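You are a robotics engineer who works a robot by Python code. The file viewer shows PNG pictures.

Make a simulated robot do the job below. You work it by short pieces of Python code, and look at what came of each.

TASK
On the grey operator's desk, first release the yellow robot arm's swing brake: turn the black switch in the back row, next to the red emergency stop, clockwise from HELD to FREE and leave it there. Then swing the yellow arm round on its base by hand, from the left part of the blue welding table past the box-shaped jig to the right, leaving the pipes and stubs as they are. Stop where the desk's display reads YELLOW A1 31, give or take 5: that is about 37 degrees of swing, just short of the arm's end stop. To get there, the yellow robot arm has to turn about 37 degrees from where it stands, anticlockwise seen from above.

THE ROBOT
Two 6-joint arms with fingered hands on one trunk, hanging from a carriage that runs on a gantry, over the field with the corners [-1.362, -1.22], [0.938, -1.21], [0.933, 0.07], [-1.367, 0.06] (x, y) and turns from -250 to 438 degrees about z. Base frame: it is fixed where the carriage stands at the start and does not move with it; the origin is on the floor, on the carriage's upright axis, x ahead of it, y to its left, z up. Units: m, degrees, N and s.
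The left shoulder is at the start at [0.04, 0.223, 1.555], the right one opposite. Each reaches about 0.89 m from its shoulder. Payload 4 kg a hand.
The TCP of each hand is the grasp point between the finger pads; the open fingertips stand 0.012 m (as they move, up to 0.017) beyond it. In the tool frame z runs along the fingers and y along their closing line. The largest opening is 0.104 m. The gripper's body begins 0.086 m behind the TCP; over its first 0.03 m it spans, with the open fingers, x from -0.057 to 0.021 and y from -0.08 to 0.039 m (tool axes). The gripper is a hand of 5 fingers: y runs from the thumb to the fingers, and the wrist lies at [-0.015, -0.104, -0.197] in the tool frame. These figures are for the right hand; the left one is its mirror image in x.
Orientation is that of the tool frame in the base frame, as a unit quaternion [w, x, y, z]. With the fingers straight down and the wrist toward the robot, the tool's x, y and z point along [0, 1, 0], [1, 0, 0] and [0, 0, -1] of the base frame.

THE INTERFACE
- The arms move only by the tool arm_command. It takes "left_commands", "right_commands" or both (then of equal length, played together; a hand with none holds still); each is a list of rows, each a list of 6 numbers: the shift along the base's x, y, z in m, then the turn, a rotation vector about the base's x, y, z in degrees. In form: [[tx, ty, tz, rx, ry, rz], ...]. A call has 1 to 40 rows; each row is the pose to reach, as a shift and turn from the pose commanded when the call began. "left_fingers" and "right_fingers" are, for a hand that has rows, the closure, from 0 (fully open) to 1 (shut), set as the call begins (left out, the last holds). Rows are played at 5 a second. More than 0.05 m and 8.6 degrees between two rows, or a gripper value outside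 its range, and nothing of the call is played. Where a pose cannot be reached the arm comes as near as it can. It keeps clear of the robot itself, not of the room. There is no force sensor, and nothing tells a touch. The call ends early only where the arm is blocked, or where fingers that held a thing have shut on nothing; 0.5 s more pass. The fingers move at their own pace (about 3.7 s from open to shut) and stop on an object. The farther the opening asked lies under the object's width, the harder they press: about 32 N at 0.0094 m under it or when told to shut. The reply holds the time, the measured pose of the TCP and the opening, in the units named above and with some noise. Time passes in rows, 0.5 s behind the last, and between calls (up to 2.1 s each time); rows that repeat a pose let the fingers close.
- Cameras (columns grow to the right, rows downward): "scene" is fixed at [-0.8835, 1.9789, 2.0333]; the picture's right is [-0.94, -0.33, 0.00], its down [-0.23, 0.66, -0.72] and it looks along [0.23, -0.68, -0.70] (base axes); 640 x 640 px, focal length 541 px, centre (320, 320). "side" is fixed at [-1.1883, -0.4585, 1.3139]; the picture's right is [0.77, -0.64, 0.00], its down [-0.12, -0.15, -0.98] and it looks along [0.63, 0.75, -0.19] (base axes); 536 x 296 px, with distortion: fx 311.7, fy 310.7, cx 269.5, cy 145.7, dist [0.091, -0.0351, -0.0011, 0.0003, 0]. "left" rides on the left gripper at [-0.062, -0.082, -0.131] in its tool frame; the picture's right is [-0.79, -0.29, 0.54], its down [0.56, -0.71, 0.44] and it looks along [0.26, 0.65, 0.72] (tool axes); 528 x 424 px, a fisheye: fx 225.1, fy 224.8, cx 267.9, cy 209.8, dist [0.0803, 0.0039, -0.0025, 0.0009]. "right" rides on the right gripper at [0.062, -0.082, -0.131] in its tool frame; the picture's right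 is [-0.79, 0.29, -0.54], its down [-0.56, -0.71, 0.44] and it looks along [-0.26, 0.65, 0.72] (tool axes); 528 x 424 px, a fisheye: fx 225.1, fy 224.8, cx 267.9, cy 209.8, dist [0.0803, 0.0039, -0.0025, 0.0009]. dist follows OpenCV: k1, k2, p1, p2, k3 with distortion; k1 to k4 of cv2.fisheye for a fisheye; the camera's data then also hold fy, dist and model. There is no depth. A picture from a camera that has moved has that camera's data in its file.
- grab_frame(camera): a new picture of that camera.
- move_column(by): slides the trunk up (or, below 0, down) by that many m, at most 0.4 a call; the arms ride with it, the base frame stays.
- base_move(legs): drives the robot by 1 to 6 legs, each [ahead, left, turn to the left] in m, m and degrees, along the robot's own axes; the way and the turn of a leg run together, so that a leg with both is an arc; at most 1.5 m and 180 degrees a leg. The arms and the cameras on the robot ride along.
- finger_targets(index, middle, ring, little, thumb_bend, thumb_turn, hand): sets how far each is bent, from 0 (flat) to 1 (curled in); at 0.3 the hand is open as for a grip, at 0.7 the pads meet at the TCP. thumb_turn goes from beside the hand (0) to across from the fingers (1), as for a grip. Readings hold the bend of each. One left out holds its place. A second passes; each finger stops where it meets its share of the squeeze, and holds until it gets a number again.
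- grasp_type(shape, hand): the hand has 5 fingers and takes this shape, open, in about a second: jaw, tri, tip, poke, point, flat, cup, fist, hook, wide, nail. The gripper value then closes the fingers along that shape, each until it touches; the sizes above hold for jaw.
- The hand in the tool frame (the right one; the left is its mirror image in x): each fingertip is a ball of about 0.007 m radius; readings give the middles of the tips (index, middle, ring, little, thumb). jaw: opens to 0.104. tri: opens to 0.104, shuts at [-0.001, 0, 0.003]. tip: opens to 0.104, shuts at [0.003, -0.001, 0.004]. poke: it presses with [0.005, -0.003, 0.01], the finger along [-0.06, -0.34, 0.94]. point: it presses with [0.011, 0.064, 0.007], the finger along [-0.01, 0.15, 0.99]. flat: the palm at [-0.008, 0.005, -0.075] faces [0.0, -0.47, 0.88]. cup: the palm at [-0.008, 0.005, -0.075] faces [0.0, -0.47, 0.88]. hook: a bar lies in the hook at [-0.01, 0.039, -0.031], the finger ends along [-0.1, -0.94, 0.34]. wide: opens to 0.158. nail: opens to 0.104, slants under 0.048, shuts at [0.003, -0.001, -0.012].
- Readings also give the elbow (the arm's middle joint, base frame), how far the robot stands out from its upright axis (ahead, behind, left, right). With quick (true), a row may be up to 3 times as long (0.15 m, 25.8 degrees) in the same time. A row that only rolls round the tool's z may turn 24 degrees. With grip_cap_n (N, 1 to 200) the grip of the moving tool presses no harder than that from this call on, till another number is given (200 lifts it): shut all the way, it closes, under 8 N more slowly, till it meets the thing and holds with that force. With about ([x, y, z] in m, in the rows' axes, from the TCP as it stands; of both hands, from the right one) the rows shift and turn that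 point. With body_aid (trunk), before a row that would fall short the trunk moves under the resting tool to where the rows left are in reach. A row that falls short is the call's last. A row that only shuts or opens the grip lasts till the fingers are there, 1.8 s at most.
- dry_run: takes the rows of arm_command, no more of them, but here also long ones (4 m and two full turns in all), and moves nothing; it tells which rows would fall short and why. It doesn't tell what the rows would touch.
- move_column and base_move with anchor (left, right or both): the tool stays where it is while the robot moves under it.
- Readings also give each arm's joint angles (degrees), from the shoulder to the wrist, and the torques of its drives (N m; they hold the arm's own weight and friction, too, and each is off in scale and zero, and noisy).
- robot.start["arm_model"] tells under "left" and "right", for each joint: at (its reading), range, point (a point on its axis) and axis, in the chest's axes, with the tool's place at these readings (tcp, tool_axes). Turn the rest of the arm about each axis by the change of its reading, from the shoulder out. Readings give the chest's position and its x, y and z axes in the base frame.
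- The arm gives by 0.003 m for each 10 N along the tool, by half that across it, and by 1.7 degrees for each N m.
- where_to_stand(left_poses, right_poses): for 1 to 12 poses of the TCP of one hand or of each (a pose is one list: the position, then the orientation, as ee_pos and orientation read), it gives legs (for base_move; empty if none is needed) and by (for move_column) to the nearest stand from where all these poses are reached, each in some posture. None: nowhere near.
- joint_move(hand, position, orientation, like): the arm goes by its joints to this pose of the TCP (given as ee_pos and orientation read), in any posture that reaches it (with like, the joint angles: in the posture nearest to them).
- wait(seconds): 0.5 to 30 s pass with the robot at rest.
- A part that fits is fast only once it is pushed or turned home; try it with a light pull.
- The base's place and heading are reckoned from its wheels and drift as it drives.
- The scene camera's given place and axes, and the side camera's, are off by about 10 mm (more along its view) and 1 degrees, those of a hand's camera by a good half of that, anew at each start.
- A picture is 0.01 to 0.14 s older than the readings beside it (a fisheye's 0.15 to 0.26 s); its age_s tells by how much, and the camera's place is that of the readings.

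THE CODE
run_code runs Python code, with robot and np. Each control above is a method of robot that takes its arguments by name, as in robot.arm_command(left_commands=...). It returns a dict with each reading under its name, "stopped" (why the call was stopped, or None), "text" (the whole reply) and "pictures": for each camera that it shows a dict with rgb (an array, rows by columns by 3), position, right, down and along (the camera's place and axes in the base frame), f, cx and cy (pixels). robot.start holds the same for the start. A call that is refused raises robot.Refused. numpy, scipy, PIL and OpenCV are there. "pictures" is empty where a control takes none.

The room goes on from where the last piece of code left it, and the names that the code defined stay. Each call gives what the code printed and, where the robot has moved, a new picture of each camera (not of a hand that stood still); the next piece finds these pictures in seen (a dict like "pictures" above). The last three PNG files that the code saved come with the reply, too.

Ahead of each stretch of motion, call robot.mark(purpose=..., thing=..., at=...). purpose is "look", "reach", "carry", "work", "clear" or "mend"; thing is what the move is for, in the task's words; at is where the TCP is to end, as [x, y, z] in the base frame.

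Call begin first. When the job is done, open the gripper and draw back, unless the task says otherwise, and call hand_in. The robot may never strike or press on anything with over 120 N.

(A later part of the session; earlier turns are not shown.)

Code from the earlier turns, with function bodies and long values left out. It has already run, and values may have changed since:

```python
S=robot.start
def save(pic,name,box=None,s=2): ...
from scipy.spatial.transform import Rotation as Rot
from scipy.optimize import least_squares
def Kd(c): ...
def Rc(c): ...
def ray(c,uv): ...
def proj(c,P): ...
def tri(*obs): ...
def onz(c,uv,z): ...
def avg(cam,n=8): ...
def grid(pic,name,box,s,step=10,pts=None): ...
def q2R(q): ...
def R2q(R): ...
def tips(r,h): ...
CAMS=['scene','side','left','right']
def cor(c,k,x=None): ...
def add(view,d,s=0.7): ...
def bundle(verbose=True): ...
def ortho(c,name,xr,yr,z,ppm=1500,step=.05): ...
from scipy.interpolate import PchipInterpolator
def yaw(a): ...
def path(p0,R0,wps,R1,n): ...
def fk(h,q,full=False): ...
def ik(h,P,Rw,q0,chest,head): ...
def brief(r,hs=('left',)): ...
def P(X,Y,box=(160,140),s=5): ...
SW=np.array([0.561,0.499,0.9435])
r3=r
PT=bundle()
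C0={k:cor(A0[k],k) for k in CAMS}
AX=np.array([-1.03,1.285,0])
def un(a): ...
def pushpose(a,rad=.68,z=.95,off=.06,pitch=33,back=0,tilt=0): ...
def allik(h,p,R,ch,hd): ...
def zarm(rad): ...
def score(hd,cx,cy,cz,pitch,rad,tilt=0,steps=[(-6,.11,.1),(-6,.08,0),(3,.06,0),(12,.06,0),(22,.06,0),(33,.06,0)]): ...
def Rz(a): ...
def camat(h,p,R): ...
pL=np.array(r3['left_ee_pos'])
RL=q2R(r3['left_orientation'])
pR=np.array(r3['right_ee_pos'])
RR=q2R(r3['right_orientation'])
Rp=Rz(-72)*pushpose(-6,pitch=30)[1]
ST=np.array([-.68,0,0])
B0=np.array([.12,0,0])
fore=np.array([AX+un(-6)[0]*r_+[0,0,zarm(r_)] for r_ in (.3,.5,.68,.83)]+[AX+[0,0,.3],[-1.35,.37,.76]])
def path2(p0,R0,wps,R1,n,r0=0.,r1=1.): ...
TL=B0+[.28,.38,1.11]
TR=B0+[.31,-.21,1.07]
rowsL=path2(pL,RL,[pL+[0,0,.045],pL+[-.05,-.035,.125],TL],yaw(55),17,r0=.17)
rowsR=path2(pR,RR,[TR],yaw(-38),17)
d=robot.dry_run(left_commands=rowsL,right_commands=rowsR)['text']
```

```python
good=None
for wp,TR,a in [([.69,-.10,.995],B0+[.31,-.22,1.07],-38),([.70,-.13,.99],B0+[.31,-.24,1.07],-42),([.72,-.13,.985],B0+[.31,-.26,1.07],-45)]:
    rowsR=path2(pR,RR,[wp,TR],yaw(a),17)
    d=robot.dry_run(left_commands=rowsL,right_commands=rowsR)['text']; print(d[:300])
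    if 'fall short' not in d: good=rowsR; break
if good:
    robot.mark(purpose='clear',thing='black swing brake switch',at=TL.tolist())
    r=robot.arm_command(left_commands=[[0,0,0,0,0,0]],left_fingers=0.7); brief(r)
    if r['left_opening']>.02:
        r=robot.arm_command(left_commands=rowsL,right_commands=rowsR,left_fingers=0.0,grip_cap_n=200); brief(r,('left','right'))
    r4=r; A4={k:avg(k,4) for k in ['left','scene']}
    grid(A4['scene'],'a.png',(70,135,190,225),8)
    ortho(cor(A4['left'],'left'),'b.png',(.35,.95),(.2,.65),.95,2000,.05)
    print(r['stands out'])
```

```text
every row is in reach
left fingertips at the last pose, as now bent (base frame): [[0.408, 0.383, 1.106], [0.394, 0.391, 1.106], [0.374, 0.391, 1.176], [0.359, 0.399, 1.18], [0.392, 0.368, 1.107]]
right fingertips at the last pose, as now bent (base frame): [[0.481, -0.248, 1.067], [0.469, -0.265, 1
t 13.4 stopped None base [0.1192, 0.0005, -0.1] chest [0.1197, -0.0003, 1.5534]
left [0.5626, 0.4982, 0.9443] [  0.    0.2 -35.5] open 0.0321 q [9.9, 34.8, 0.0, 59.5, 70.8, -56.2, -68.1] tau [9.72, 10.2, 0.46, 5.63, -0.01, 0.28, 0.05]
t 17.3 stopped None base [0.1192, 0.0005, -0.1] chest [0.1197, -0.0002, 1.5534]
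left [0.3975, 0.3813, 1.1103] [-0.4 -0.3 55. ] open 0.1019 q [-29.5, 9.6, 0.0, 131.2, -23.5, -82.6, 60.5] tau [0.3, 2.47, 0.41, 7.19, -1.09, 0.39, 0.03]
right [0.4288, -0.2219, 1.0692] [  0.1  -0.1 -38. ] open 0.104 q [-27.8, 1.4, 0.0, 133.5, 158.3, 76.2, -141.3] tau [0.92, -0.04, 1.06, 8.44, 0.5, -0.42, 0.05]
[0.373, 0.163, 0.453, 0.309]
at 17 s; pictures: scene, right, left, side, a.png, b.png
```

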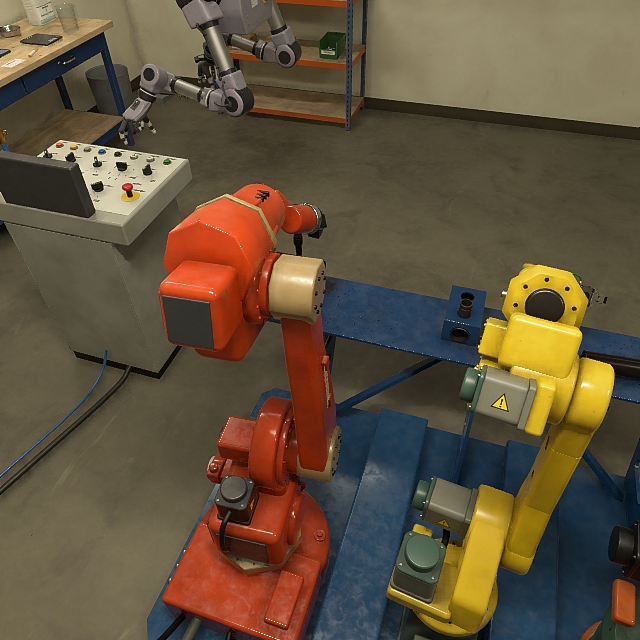

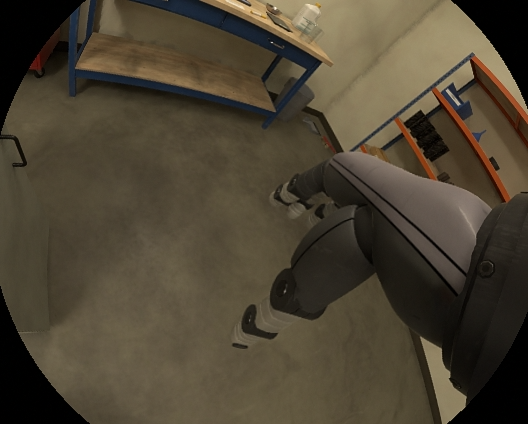

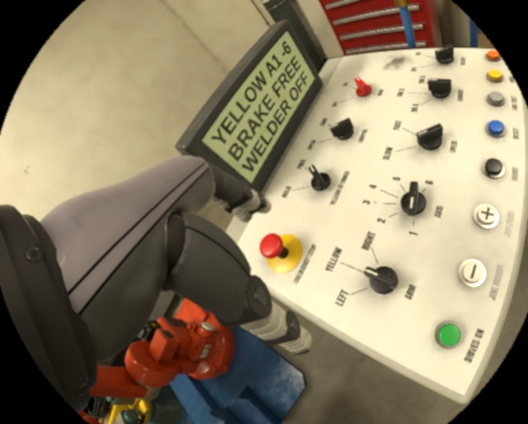

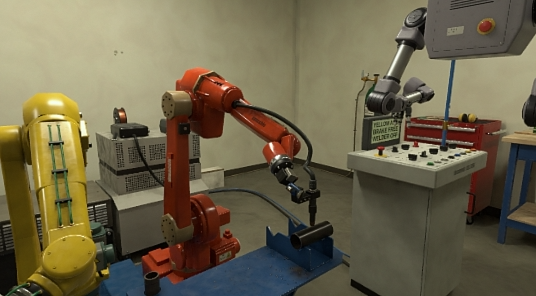

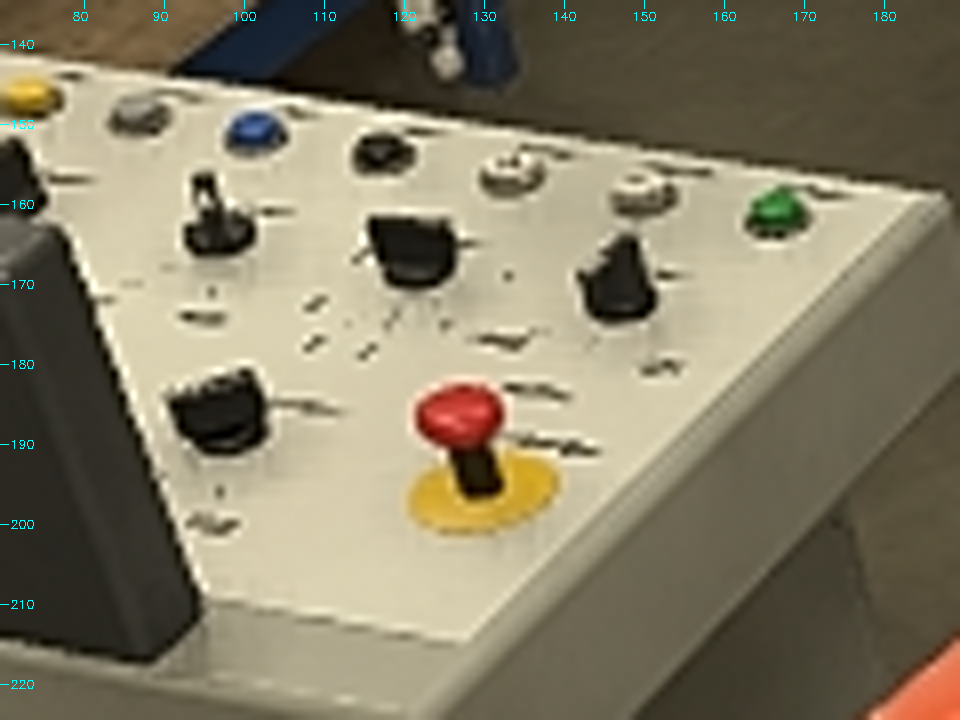

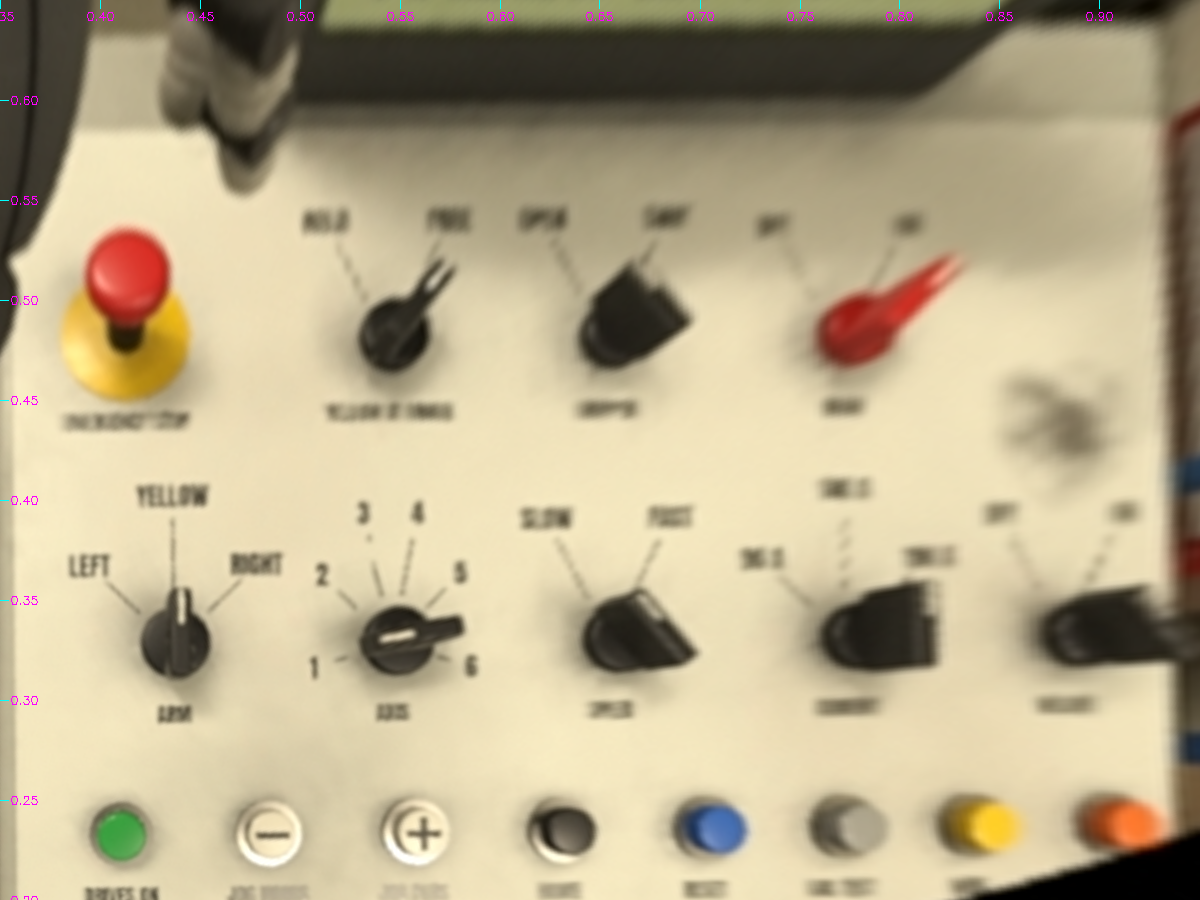

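```python
A4['side']=avg('side',10)
pL=np.array(r4['left_ee_pos']); RL=q2R(r4['left_orientation']); CH=np.array(r4['chest position'])
def trystand(hd,cx,cy,cz,pitch,rad,tilt=0):
    steps=[(-6,.11,.14),(-6,.11,.07),(-6,.10,0)]+[(a,.06,0) for a in (-6,0,6,12,18,24,28,31,34)]
    rows=[]; ch=np.array([cx,cy,cz])
    for a,off,back in steps:
        p,R=pushpose(a,rad=rad,z=zarm(rad),off=off,back=back,pitch=pitch,tilt=tilt)
        p=CH+Rz(-hd).apply(p-ch); R=Rz(-hd)*R
        rows.append(list(map(float,np.r_[p-pL,np.degrees((R*RL.inv()).as_rotvec())])))
    m,qs=score(hd,cx,cy,cz,pitch,rad,tilt,steps)
    print((hd,cx,cy,cz,pitch,rad),robot.dry_run(left_commands=rows)['text'].split('\n')[0][:170])
    if qs is not None: print('    ',round(m),qs[[0,2,-1]].round().tolist())
for x in [(72,-.68,0,1.33,30,.68),(70,-.68,0,1.30,28,.68),(72,-.66,0,1.30,28,.68),(68,-.69,-.02,1.33,25,.68),(75,-.64,.02,1.30,28,.68),(75,-.65,.02,1.35,28,.68),(78,-.62,.03,1.33,30,.68)]:
    trystand(*x)
```

```text
(72, -0.68, 0, 1.33, 30, 0.68) left hand would fall short: row 1, 2, 3, 4, 5, 6 (row 1: the arm can't take that pose from this posture; short by 0.25 m and 57.0 degrees; another posture of the arm reac
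(70, -0.68, 0, 1.3, 28, 0.68) left hand would fall short: row 1, 2, 3, 4, 5, 6, 7 (row 1: the arm can't take that pose from this posture; short by 0.274 m and 59.0 degrees; another posture of the arm 
(72, -0.66, 0, 1.3, 28, 0.68) left hand would fall short: row 1, 2, 3, 4, 5, 6, 7 (row 1: the arm can't take that pose from this posture; short by 0.28 m and 58.0 degrees; another posture of the arm r
(68, -0.69, -0.02, 1.33, 25, 0.68) left hand would fall short: row 1, 2, 3, 4, 5, 6 (row 1: the arm can't take that pose from this posture; short by 0.268 m and 60.0 degrees; another posture of the arm rea
(75, -0.64, 0.02, 1.3, 28, 0.68) left hand would fall short: row 1, 2, 3, 4, 5, 6, 7 (row 1: the arm can't take that pose from this posture; short by 0.278 m and 57.0 degrees; another posture of the arm 
(75, -0.65, 0.02, 1.35, 28, 0.68) left hand would fall short: row 1, 2, 3, 4, 5, 6 (row 1: the arm can't take that pose from this posture; short by 0.245 m and 55.0 degrees; another posture of the arm rea
(78, -0.62, 0.03, 1.33, 30, 0.68) left hand would fall short: row 1, 2, 3, 4, 5, 6 (row 1: the arm can't take that pose from this posture; short by 0.262 m and 56.0 degrees; another posture of the arm rea
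at 17 s; pictures: scene, side
```

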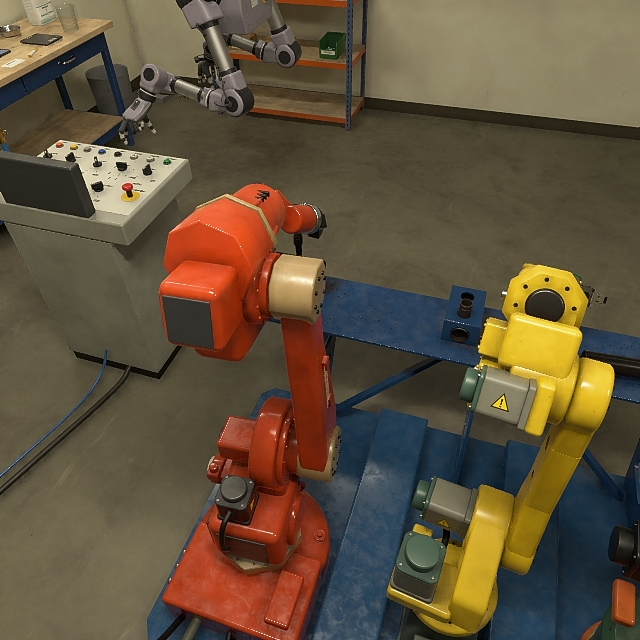

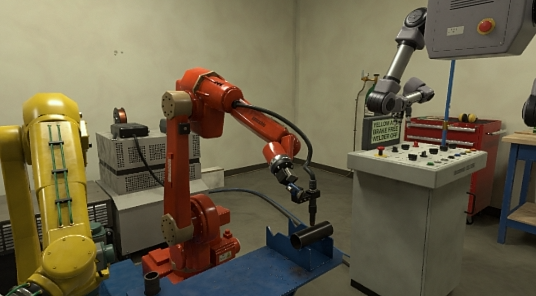

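```python
def jrows(h,r,q1,n,chest=None,hd=None):
    q0=np.array(r[h+'_joint angles']); hd=np.degrees(np.arctan2(r['chest axes'][0][1],r['chest axes'][0][0])) if hd is None else hd
    p0,R0=fk(h,q0); rows=[]
    t=np.arange(1,n+1)/n; s=.5*t+.5*t*t*(3-2*t)
    for a in s:
        p,R=fk(h,q0+(q1-q0)*a)
        rows.append(list(map(float,np.r_[Rz(hd).apply(p-p0),Rz(hd).apply(np.degrees(Rot.from_matrix(R@R0.T).as_rotvec()))])))
    return rows
def trystand(hd,cx,cy,cz,pitch,rad,tilt=0):
    steps=[(-6,.11,0)]+[(a,.06,0) for a in (-6,0,6,12,18,24,28,31,34)]
    m,qs=score(hd,cx,cy,cz,pitch,rad,tilt,steps)
    if qs is None: print((hd,cx,cy,cz,pitch,rad),'model fails'); return
    rows=jrows('left',r4,qs[0],10); ch=np.array([cx,cy,cz])
    for a,off,back in steps:
        p,R=pushpose(a,rad=rad,z=zarm(rad),off=off,back=back,pitch=pitch,tilt=tilt)
        p=CH+Rz(-hd).apply(p-ch); R=Rz(-hd)*R
        rows.append(list(map(float,np.r_[p-pL,np.degrees((R*RL.inv()).as_rotvec())])))
    print((hd,cx,cy,cz,pitch,rad),robot.dry_run(left_commands=rows)['text'].split('\n')[0][:170])
    print('    ',round(m),qs[[0,2,-2]].round().tolist())
for x in [(72,-.68,0,1.33,30,.68),(70,-.68,0,1.30,28,.68),(72,-.66,0,1.30,28,.68),(68,-.69,-.02,1.33,25,.68),(75,-.64,.02,1.30,28,.68),(75,-.65,.02,1.35,28,.68),(78,-.62,.03,1.33,30,.68),(72,-.67,.02,1.35,28,.68)]:
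    trystand(*x)
```

```text
(72, -0.68, 0, 1.33, 30, 0.68) every row is in reach
     25 [[13.0, 59.0, 0.0, 55.0, 93.0, -67.0, 57.0], [-7.0, 60.0, 0.0, 90.0, 80.0, -50.0, 93.0], [26.0, -7.0, 0.0, 77.0, -12.0, -65.0, 135.0]]
(70, -0.68, 0, 1.3, 28, 0.68) every row is in reach
     16 [[4.0, 67.0, 0.0, 61.0, 102.0, -65.0, 61.0], [-17.0, 73.0, 0.0, 94.0, 90.0, -41.0, 98.0], [26.0, -5.0, 0.0, 83.0, -9.0, -73.0, 135.0]]
(72, -0.66, 0, 1.3, 28, 0.68) every row is in reach
     24 [[16.0, 62.0, 0.0, 53.0, 93.0, -73.0, 57.0], [-9.0, 67.0, 0.0, 90.0, 88.0, -49.0, 93.0], [27.0, -5.0, 0.0, 82.0, -7.0, -73.0, 133.0]]
(68, -0.69, -0.02, 1.33, 25, 0.68) every row is in reach
     25 [[14.0, 61.0, 0.0, 50.0, 92.0, -71.0, 58.0], [-8.0, 63.0, 0.0, 87.0, 84.0, -51.0, 95.0], [28.0, -1.0, 0.0, 75.0, -5.0, -69.0, 138.0]]
(75, -0.64, 0.02, 1.3, 28, 0.68) every row is in reach
     26 [[20.0, 60.0, 0.0, 51.0, 89.0, -76.0, 55.0], [-6.0, 65.0, 0.0, 90.0, 87.0, -53.0, 90.0], [25.0, -7.0, 0.0, 86.0, -8.0, -74.0, 130.0]]
(75, -0.65, 0.02, 1.35, 28, 0.68) every row is in reach
     16 [[25.0, 54.0, 0.0, 41.0, 84.0, -74.0, 48.0], [-2.0, 55.0, 0.0, 85.0, 79.0, -56.0, 86.0], [23.0, -7.0, 0.0, 78.0, -9.0, -65.0, 131.0]]
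(78, -0.62, 0.03, 1.33, 30, 0.68) every row is in reach
     4 [[38.0, 52.0, 0.0, 29.0, 77.0, -79.0, 39.0], [1.0, 56.0, 0.0, 84.0, 82.0, -58.0, 82.0], [23.0, -8.0, 0.0, 83.0, -9.0, -67.0, 127.0]]
(72, -0.67, 0.02, 1.35, 28, 0.68) every row is in reach
     23 [[10.0, 59.0, 0.0, 54.0, 95.0, -67.0, 55.0], [-11.0, 61.0, 0.0, 90.0, 82.0, -48.0, 91.0], [22.0, -6.0, 0.0, 80.0, -10.0, -65.0, 134.0]]
at 17 s; pictures: scene, side
```

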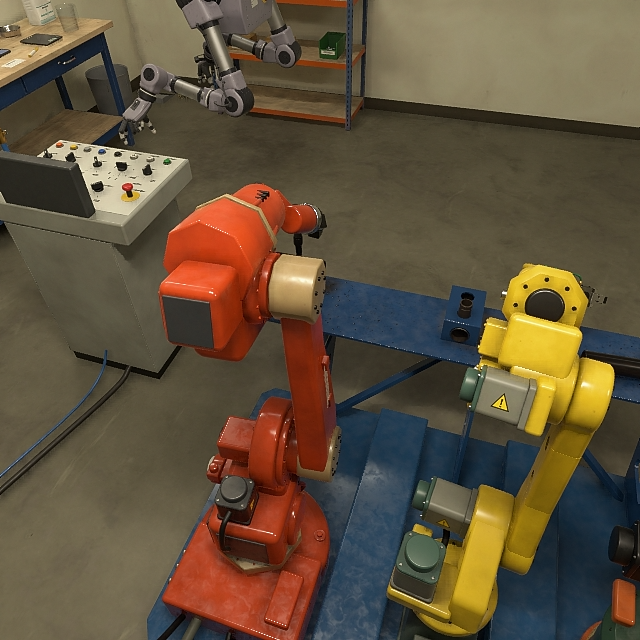

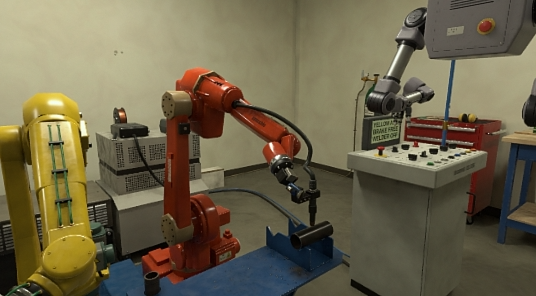

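```python
def leg(a,b):
    d=Rz(-a[2]).apply([b[0]-a[0],b[1]-a[1],0]); th=np.radians(b[2]-a[2])
    k=1 if abs(th)<1e-6 else (th/2)/np.sin(th/2)
    v=Rz(-np.degrees(th)/2).apply(d)*k
    return [float(v[0]),float(v[1]),float(b[2]-a[2])]
W=[(0.12,0,0),(-0.27,-0.2,36),(-0.68,0,72)]
legs=[leg(W[i],W[i+1]) for i in range(2)]; print(legs)
x=np.array(W[0],float)
for l in legs:
    for i in range(60):
        x[:2]+=Rz(x[2]+l[2]/120).apply([l[0]/60,l[1]/60,0])[:2]; x[2]+=l[2]/60
        if i%10==9: print(x.round(2),'Ltip',(x[:2]+Rz(x[2]).apply([.32,.44,0])[:2]).round(2),'Rtip',(x[:2]+Rz(x[2]).apply([.37,-.25,0])[:2]).round(2))
for y in (.38,.42,.46,.5):
    o,v=ray(C0['side'],(311,150)); print('hose',o+v*(y-o[1])/v[1])
```

```text
[[-0.43991614469989293, -0.07085444631927858, 36.0], [-0.08050631059070654, 0.45672993677176943, 36.0]]
[ 0.05 -0.02  6.  ] Ltip [0.32 0.46] Rtip [ 0.44 -0.23]
[-0.02 -0.04 12.  ] Ltip [0.2  0.46] Rtip [ 0.39 -0.21]
[-0.09 -0.07 18.  ] Ltip [0.08 0.45] Rtip [ 0.34 -0.19]
[-0.16 -0.11 24.  ] Ltip [-0.04  0.43] Rtip [ 0.28 -0.18]
[-0.21 -0.15 30.  ] Ltip [-0.16  0.39] Rtip [ 0.23 -0.18]
[-0.27 -0.2  36.  ] Ltip [-0.27  0.34] Rtip [ 0.18 -0.18]
[-0.33 -0.15 42.  ] Ltip [-0.38  0.39] Rtip [ 0.11 -0.09]
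[-0.39 -0.1  48.  ] Ltip [-0.5   0.43] Rtip [0.04 0.  ]
[-0.46 -0.07 54.  ] Ltip [-0.63  0.45] Rtip [-0.04  0.08]
[-0.53 -0.04 60.  ] Ltip [-0.75  0.46] Rtip [-0.13  0.16]
[-0.6  -0.01 66.  ] Ltip [-0.88  0.46] Rtip [-0.23  0.22]
[-0.68 -0.   72.  ] Ltip [-1.    0.44] Rtip [-0.33  0.27]
hose [-0.288   0.38    1.0623]
hose [-0.2451  0.42    1.05  ]
hose [-0.2023  0.46    1.0378]
hose [-0.1594  0.5     1.0255]
at 17 s; pictures: none, as the robot has not moved
```

```python
W=[(0.12,0,0),(-0.33,-0.35,36),(-0.68,0,72)]
legs=[leg(W[i],W[i+1]) for i in range(2)]; print(legs)
x=np.array(W[0],float); dmin=9
for l in legs:
    for i in range(60):
        x[:2]+=Rz(x[2]+l[2]/120).apply([l[0]/60,l[1]/60,0])[:2]; x[2]+=l[2]/60
        for tp in ([.32,.44,0],[.28,.455,0]):
            tp=x[:2]+Rz(x[2]).apply(tp)[:2]; dmin=min(dmin,np.linalg.norm(tp-[-.245,.42]),np.linalg.norm(tp-[-.35,.47]))
print(dmin)
if dmin>.12:
    robot.mark(purpose='reach',thing='yellow robot arm',at=[-1.14,0.635,0.93])
    r=robot.base_move(legs=legs); brief(r,('left','right'))
    r5=r; A5={k:avg(k,5) for k in CAMS}
    grid(A5['left'],'a.png',(150,0,470,330),3.5,20)
    grid(A5['right'],'b.png',(0,0,528,424),2,20)
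```

```text
[[-0.545053002446524, -0.19703731025470017, 36.0], [0.07871962057476789, 0.4970161236385858, 36.0]]
0.13247019566790053
t 23.0 stopped None base [-0.6893, 0.0065, 71.2] chest [-0.6877, 0.0044, 1.5549]
left [-0.9594, 0.3902, 1.1098] [ -0.2   0.2 126.5] open 0.1019 q [-29.3, 9.6, 0.0, 131.1, -23.3, -82.9, 60.2] tau [0.22, 1.08, 0.38, 7.28, -1.25, 0.34, 0.05]
right [-0.3796, 0.2276, 1.0688] [ 0.1 -0.1 33.3] open 0.104 q [-27.7, 1.3, 0.0, 133.4, 158.2, 76.3, -141.4] tau [1.29, 1.48, 1.33, 8.64, 0.34, -0.7, 0.03]
at 23 s; pictures: scene, right, left, side, a.png, b.png
```

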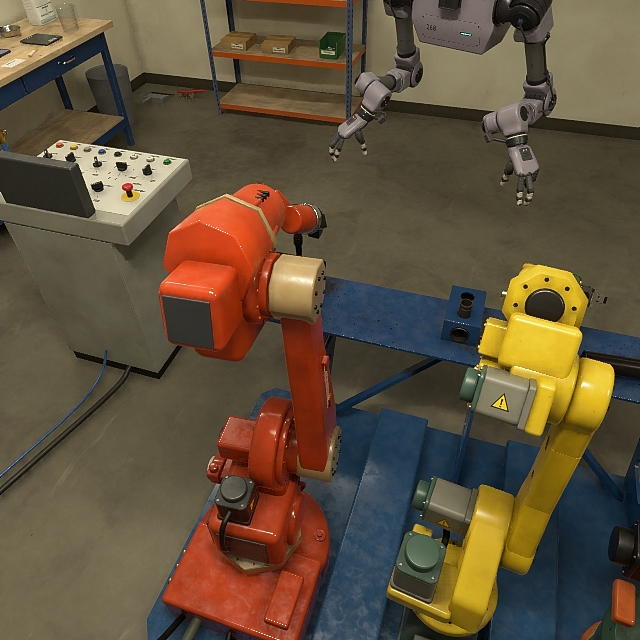

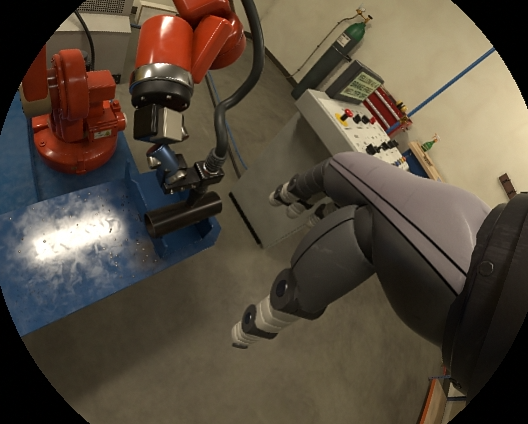

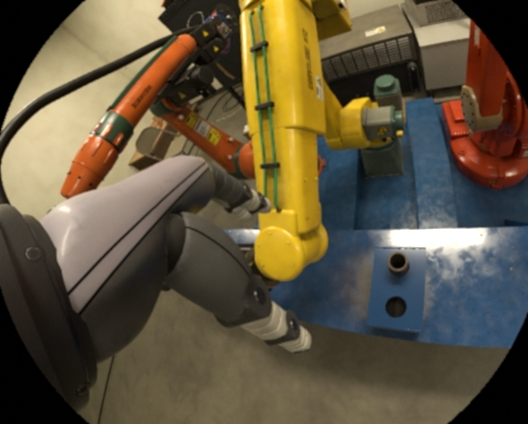

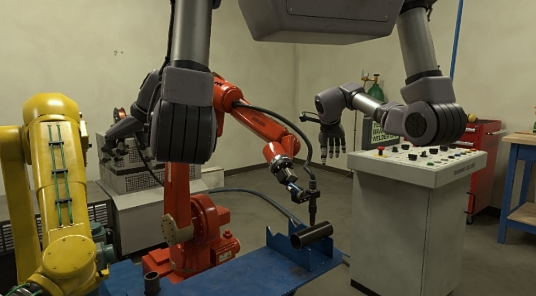

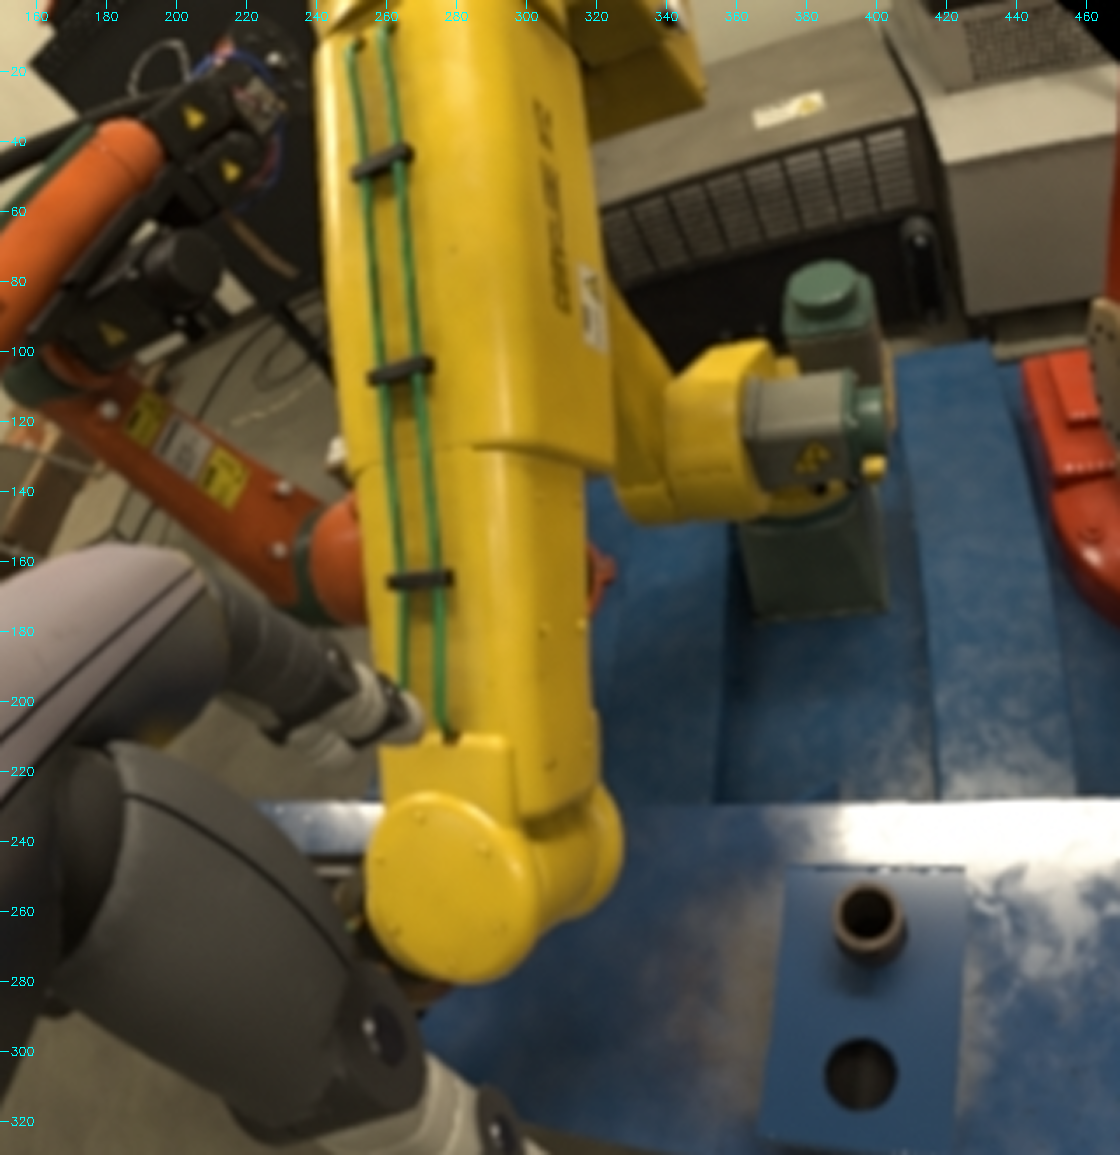

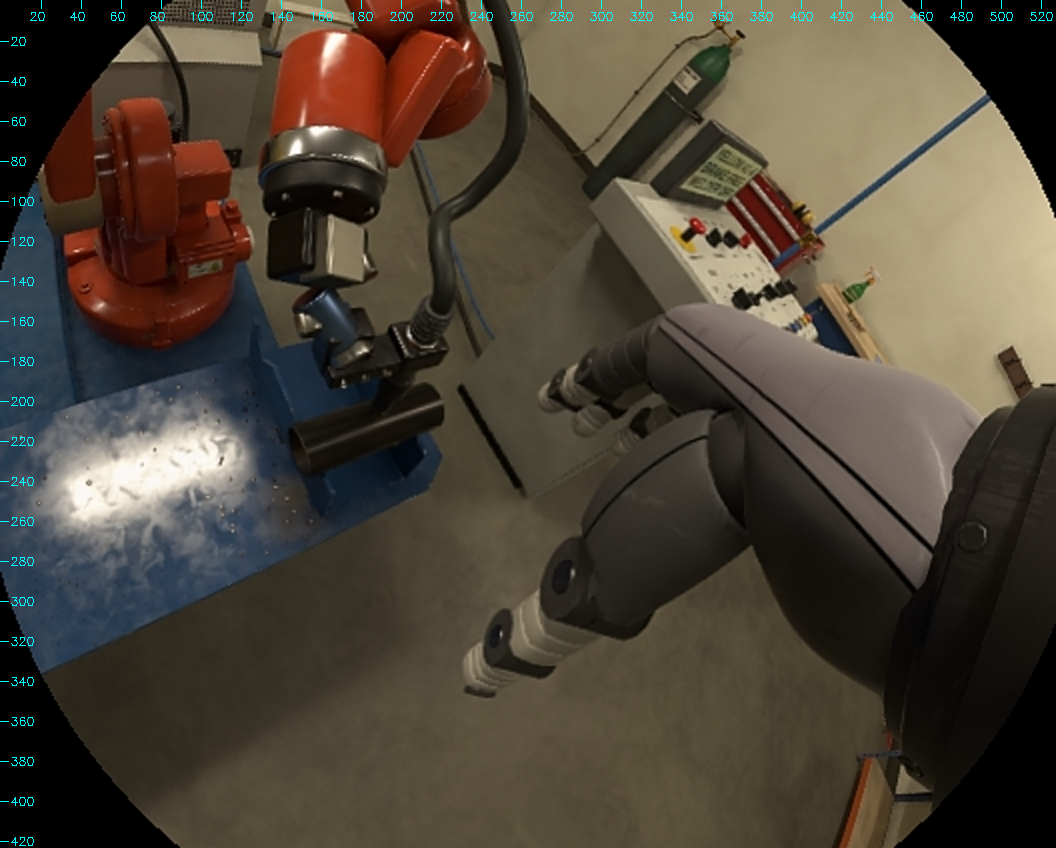

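```python
C5={k:cor(A5[k],k) for k in CAMS}
T5=np.vstack([tips(r5,'left'),tips(r5,'right')])
grid(C5['scene'],'a.png',(320,100,560,220),5,10,T5)
L5=dict(cl1=(258.9,46.1),cl2=(264.1,105.5),cl3=(269.5,165.2),ce=(278.4,210.4),ctr=(260.4,8),ctl=(250.9,12.6),s1=(269.5,232.9),s2=(287.8,242.4),s3=(258.1,245.5),s4=(262.6,265.8),s5=(293.5,265.2))
S5=dict(cl1=(55.5,142),cl2=(59.3,170.6),cl3=(63,200),ce=(71.2,223.6),ctr=(58.2,125.3),ctl=(49,125.5),s1=(63.6,239.2),s2=(83,239.4),s3=(48.8,252.6),s4=(54,267.2),s5=(89,252.5))
for k in L5: print(k,tri((C5['left'],np.array(L5[k])),(C5['side'],np.array(S5[k]))))
for k,uv in dict(stub=(397.5,260.6),boxa=(425.2,247.2),boxb=(374.4,247.8),mcap=(401,117)).items(): print(k,proj(C5['left'],PT[k])[0]-uv,onz(C5['left'],uv,PT[k][2])-PT[k])
print(tri((C5['left'],np.array([384.4,79.5])),(C5['scene'],np.array([421.7,550.5]))))
grid(A5['left'],'b.png',(0,0,280,240),4,20)
grid(C5['side'],'c.png',(80,70,360,180),5,10,T5)
```

```text
cl1 (array([-1.0766,  0.7601,  1.1291]), [array([-0.9, -1. ]), array([0.4, 0.7])])
cl2 (array([-1.0854,  0.6676,  1.0572]), [array([-0.3, -0.3]), array([0.2, 0.2])])
cl3 (array([-1.0935,  0.5827,  0.9908]), [array([-0.1, -0. ]), array([0.1, 0. ])])
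ce (array([-1.0881,  0.5166,  0.9409]), [array([-0., -0.]), array([ 0., -0.])])
ctr (array([-1.058 ,  0.8212,  1.1764]), [array([-0.5, -0.6]), array([0.1, 0.4])])
ctl (array([-1.082 ,  0.8264,  1.1773]), [array([-0.4, -0.5]), array([0.1, 0.4])])
s1 (array([-1.112 ,  0.4805,  0.9183]), [array([0.3, 0.2]), array([-0.3, -0.2])])
s2 (array([-1.0728,  0.4663,  0.9097]), [array([0.5, 0.3]), array([-0.4, -0.2])])
s3 (array([-1.1454,  0.4589,  0.9023]), [array([0., 0.]), array([ 0., -0.])])
s4 (array([-1.1409,  0.4236,  0.8776]), [array([0.1, 0. ]), array([-0., -0.])])
s5 (array([-1.0668,  0.4312,  0.8845]), [array([0.2, 0.1]), array([-0.2, -0.1])])
stub [0.3983 1.2356] [-0.0011  0.0028  0.    ]
boxa [0.1348 3.0369] [-0.0004  0.0077  0.    ]
boxb [0.4179 0.198 ] [-0.0012  0.0005 -0.    ]
mcap [1.2992 1.8507] [-0.0044  0.0126  0.    ]
(array([-0.9276,  1.3463,  0.582 ]), [array([0.1, 0. ]), array([0.2, 0. ])])
at 23 s; pictures: a.png, b.png, c.png
```

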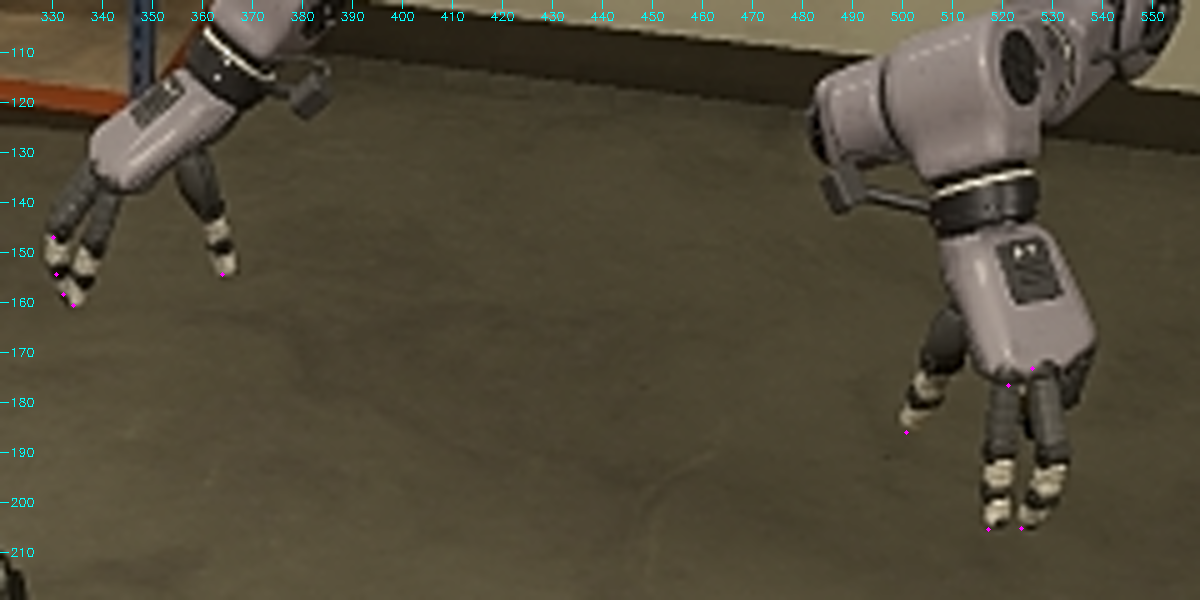

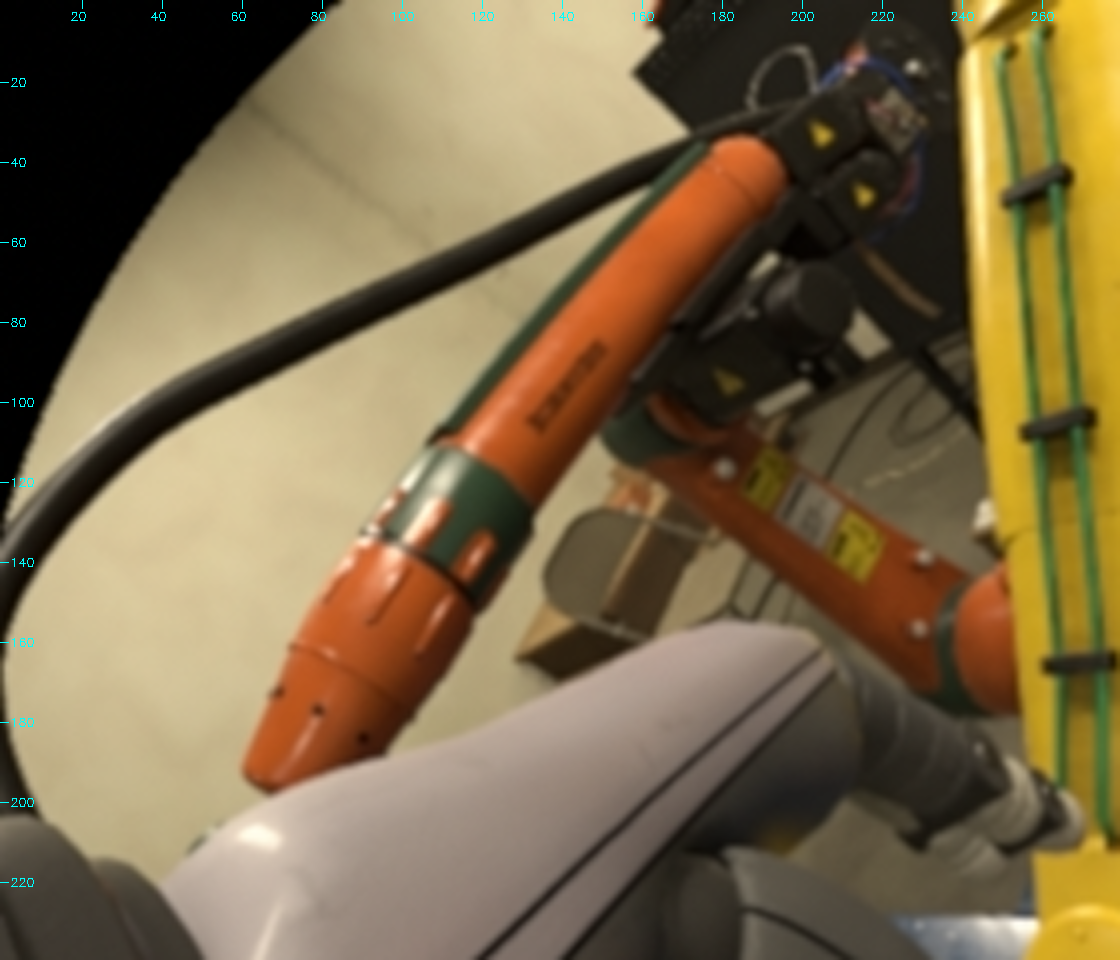

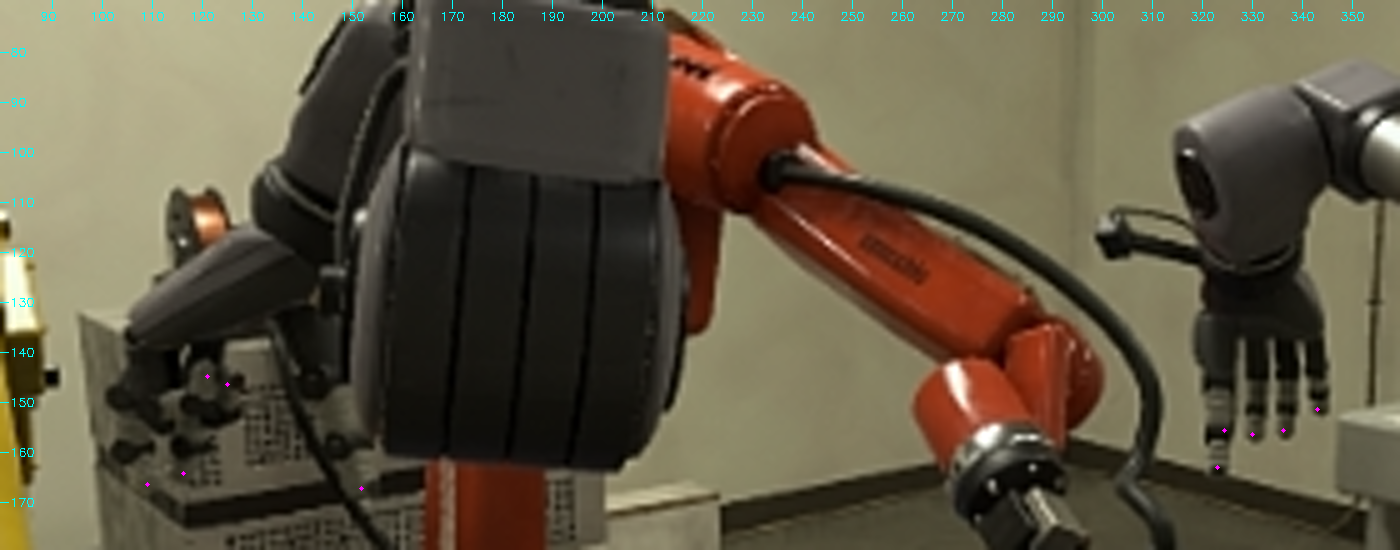

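```python
F={k:tri((C5['left'],np.array(L5[k])),(C5['side'],np.array(S5[k])))[0] for k in L5}
e1=F['cl3']-(F['ctr']+F['ctl'])/2; e1/=np.linalg.norm(e1)
print('slope',np.degrees(np.arcsin(e1[2])),'heading',np.degrees(np.arctan2(e1[1],e1[0])))
Sx=np.array([F[k] for k in ['s1','s2','s3','s4','s5']]); nn=np.linalg.svd(Sx-Sx.mean(0))[2][2]; nn*=np.sign(nn[2])
e2=np.cross([0,0,1],e1); e2/=np.linalg.norm(e2); e3=np.cross(e1,e2); print(e1,e2,e3,nn,np.degrees(np.arcsin(nn@e2)))
O=F['cl3']
def loc(p): return np.array([(p-O)@e for e in (e1,e2,e3)])
def onpl(c,uv,nrm,d):
    o,v=ray(c,uv); return o+v*(d-(o-O)@nrm)/(v@nrm)
print('cap centre',loc((F['s3']+F['s5'])/2))
for d in (-.03,-.065):
    print(d,'side edges',[loc(onpl(C5['side'],uv,e3,d)).round(3).tolist() for uv in [(43.5,245),(90,232),(41,215),(87,205),(38.5,195),(86,188),(35.5,190),(85.5,182),(31,155),(82,150)]])
for d in (.05,.06,.07):
    print(d,'left lower edge',[loc(onpl(C5['left'],uv,e2,d)).round(3).tolist() for uv in [(317,178),(316,140),(324,133),(321,70),(326,243),(304.5,179),(297,180)]])
for uv,w in [((80,178),None),((115,130),None),((185,42),None),((3,140),None)]:
    o,v=ray(C5['left'],uv); print('orange',v,[ (o+v*d).round(2).tolist() for d in (.5,.7,.9,1.2)])
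print(np.arccos(ray(C5['left'],(91,132))[1]@ray(C5['left'],(119,152))[1]),np.arccos(ray(C5['left'],(20,112))[1]@ray(C5['left'],(27,119))[1]))
print('orange base',onz(C0['scene'],(660,670),.3))
# base disc: height from the left camera
for z in (.25,.28,.31,.34,.37):
    Pp=np.array([onz(C0['scene'],uv,z)[:2] for uv in [(412.5,610),(425,624),(440,633),(458,636),(476,632),(490,618),(497,597),(495.5,579),(440,537.5)]])
    s=least_squares(lambda x:np.linalg.norm(Pp-x[:2],axis=1)-x[2],[-1,1.3,.15]); 
    print(z,s.x,np.abs(s.fun).max().round(4),'front edge in left',proj(C5['left'],[s.x[0],s.x[1]-s.x[2],z]).round(1),'plane offset',loc(np.r_[s.x[:2],0])[1].round(4))
grid(A5['left'],'a.png',(320,70,420,185),9,10)
```

```text
slope -37.525409716150605 heading -95.56703038391366
[-0.0769 -0.7893 -0.6091] [ 0.9953 -0.097   0.    ] [-0.0591 -0.6062  0.7931] [-0.0205 -0.5776  0.8161] 2.0439568416142606
cap centre [0.169  0.0008 0.0069]
-0.03 side edges [[0.11, -0.051, -0.03], [0.104, 0.052, -0.03], [0.016, -0.052, -0.03], [0.012, 0.055, -0.03], [-0.053, -0.055, -0.03], [-0.051, 0.06, -0.03], [-0.073, -0.061, -0.03], [-0.075, 0.061, -0.03], [-0.211, -0.066, -0.03], [-0.212, 0.067, -0.03]]
-0.065 side edges [[0.09, -0.054, -0.065], [0.084, 0.054, -0.065], [-0.007, -0.055, -0.065], [-0.012, 0.057, -0.065], [-0.079, -0.057, -0.065], [-0.077, 0.061, -0.065], [-0.099, -0.063, -0.065], [-0.101, 0.063, -0.065], [-0.243, -0.068, -0.065], [-0.244, 0.069, -0.065]]
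0.05 left lower edge [[0.033, 0.05, -0.085], [-0.043, 0.05, -0.092], [-0.06, 0.05, -0.133], [-0.205, 0.05, -0.151], [0.18, 0.05, -0.116], [0.03, 0.05, -0.034], [0.029, 0.05, -0.008]]
0.06 left lower edge [[0.031, 0.06, -0.065], [-0.041, 0.06, -0.071], [-0.057, 0.06, -0.111], [-0.195, 0.06, -0.128], [0.171, 0.06, -0.094], [0.028, 0.06, -0.017], [0.027, 0.06, 0.008]]
0.07 left lower edge [[0.029, 0.07, -0.044], [-0.038, 0.07, -0.051], [-0.054, 0.07, -0.088], [-0.185, 0.07, -0.104], [0.162, 0.07, -0.073], [0.027, 0.07, 0.001], [0.026, 0.07, 0.024]]
orange [-0.9783  0.1976 -0.0616] [[-1.35, 0.46, 1.21], [-1.55, 0.5, 1.2], [-1.74, 0.54, 1.19], [-2.04, 0.6, 1.17]]
orange [-0.9071  0.4135 -0.0784] [[-1.32, 0.57, 1.21], [-1.5, 0.65, 1.19], [-1.68, 0.74, 1.17], [-1.95, 0.86, 1.15]]
orange [-0.6481  0.7591 -0.0607] [[-1.19, 0.74, 1.21], [-1.32, 0.9, 1.2], [-1.45, 1.05, 1.19], [-1.64, 1.28, 1.17]]
orange [-0.9545  0.1702  0.2447] [[-1.34, 0.45, 1.37], [-1.53, 0.48, 1.42], [-1.72, 0.52, 1.46], [-2.01, 0.57, 1.54]]
0.13415495898196186 0.03403877069360876
orange base [-1.6164  1.3386  0.3   ]
0.25 [-1.039   1.2753  0.1465] 0.002 front edge in left [[377.4 161.2]] plane offset -0.013
0.28 [-1.0364  1.2872  0.144 ] 0.002 front edge in left [[376.8 155.5]] plane offset -0.0115
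0.31 [-1.0338  1.2991  0.1416] 0.0019 front edge in left [[376.2 149.7]] plane offset -0.0101
0.34 [-1.0312  1.3111  0.1391] 0.0019 front edge in left [[375.5 143.7]] plane offset -0.0086
0.37 [-1.0286  1.323   0.1367] 0.0019 front edge in left [[374.8 137.6]] plane offset -0.0072
at 23 s; pictures: a.png
```

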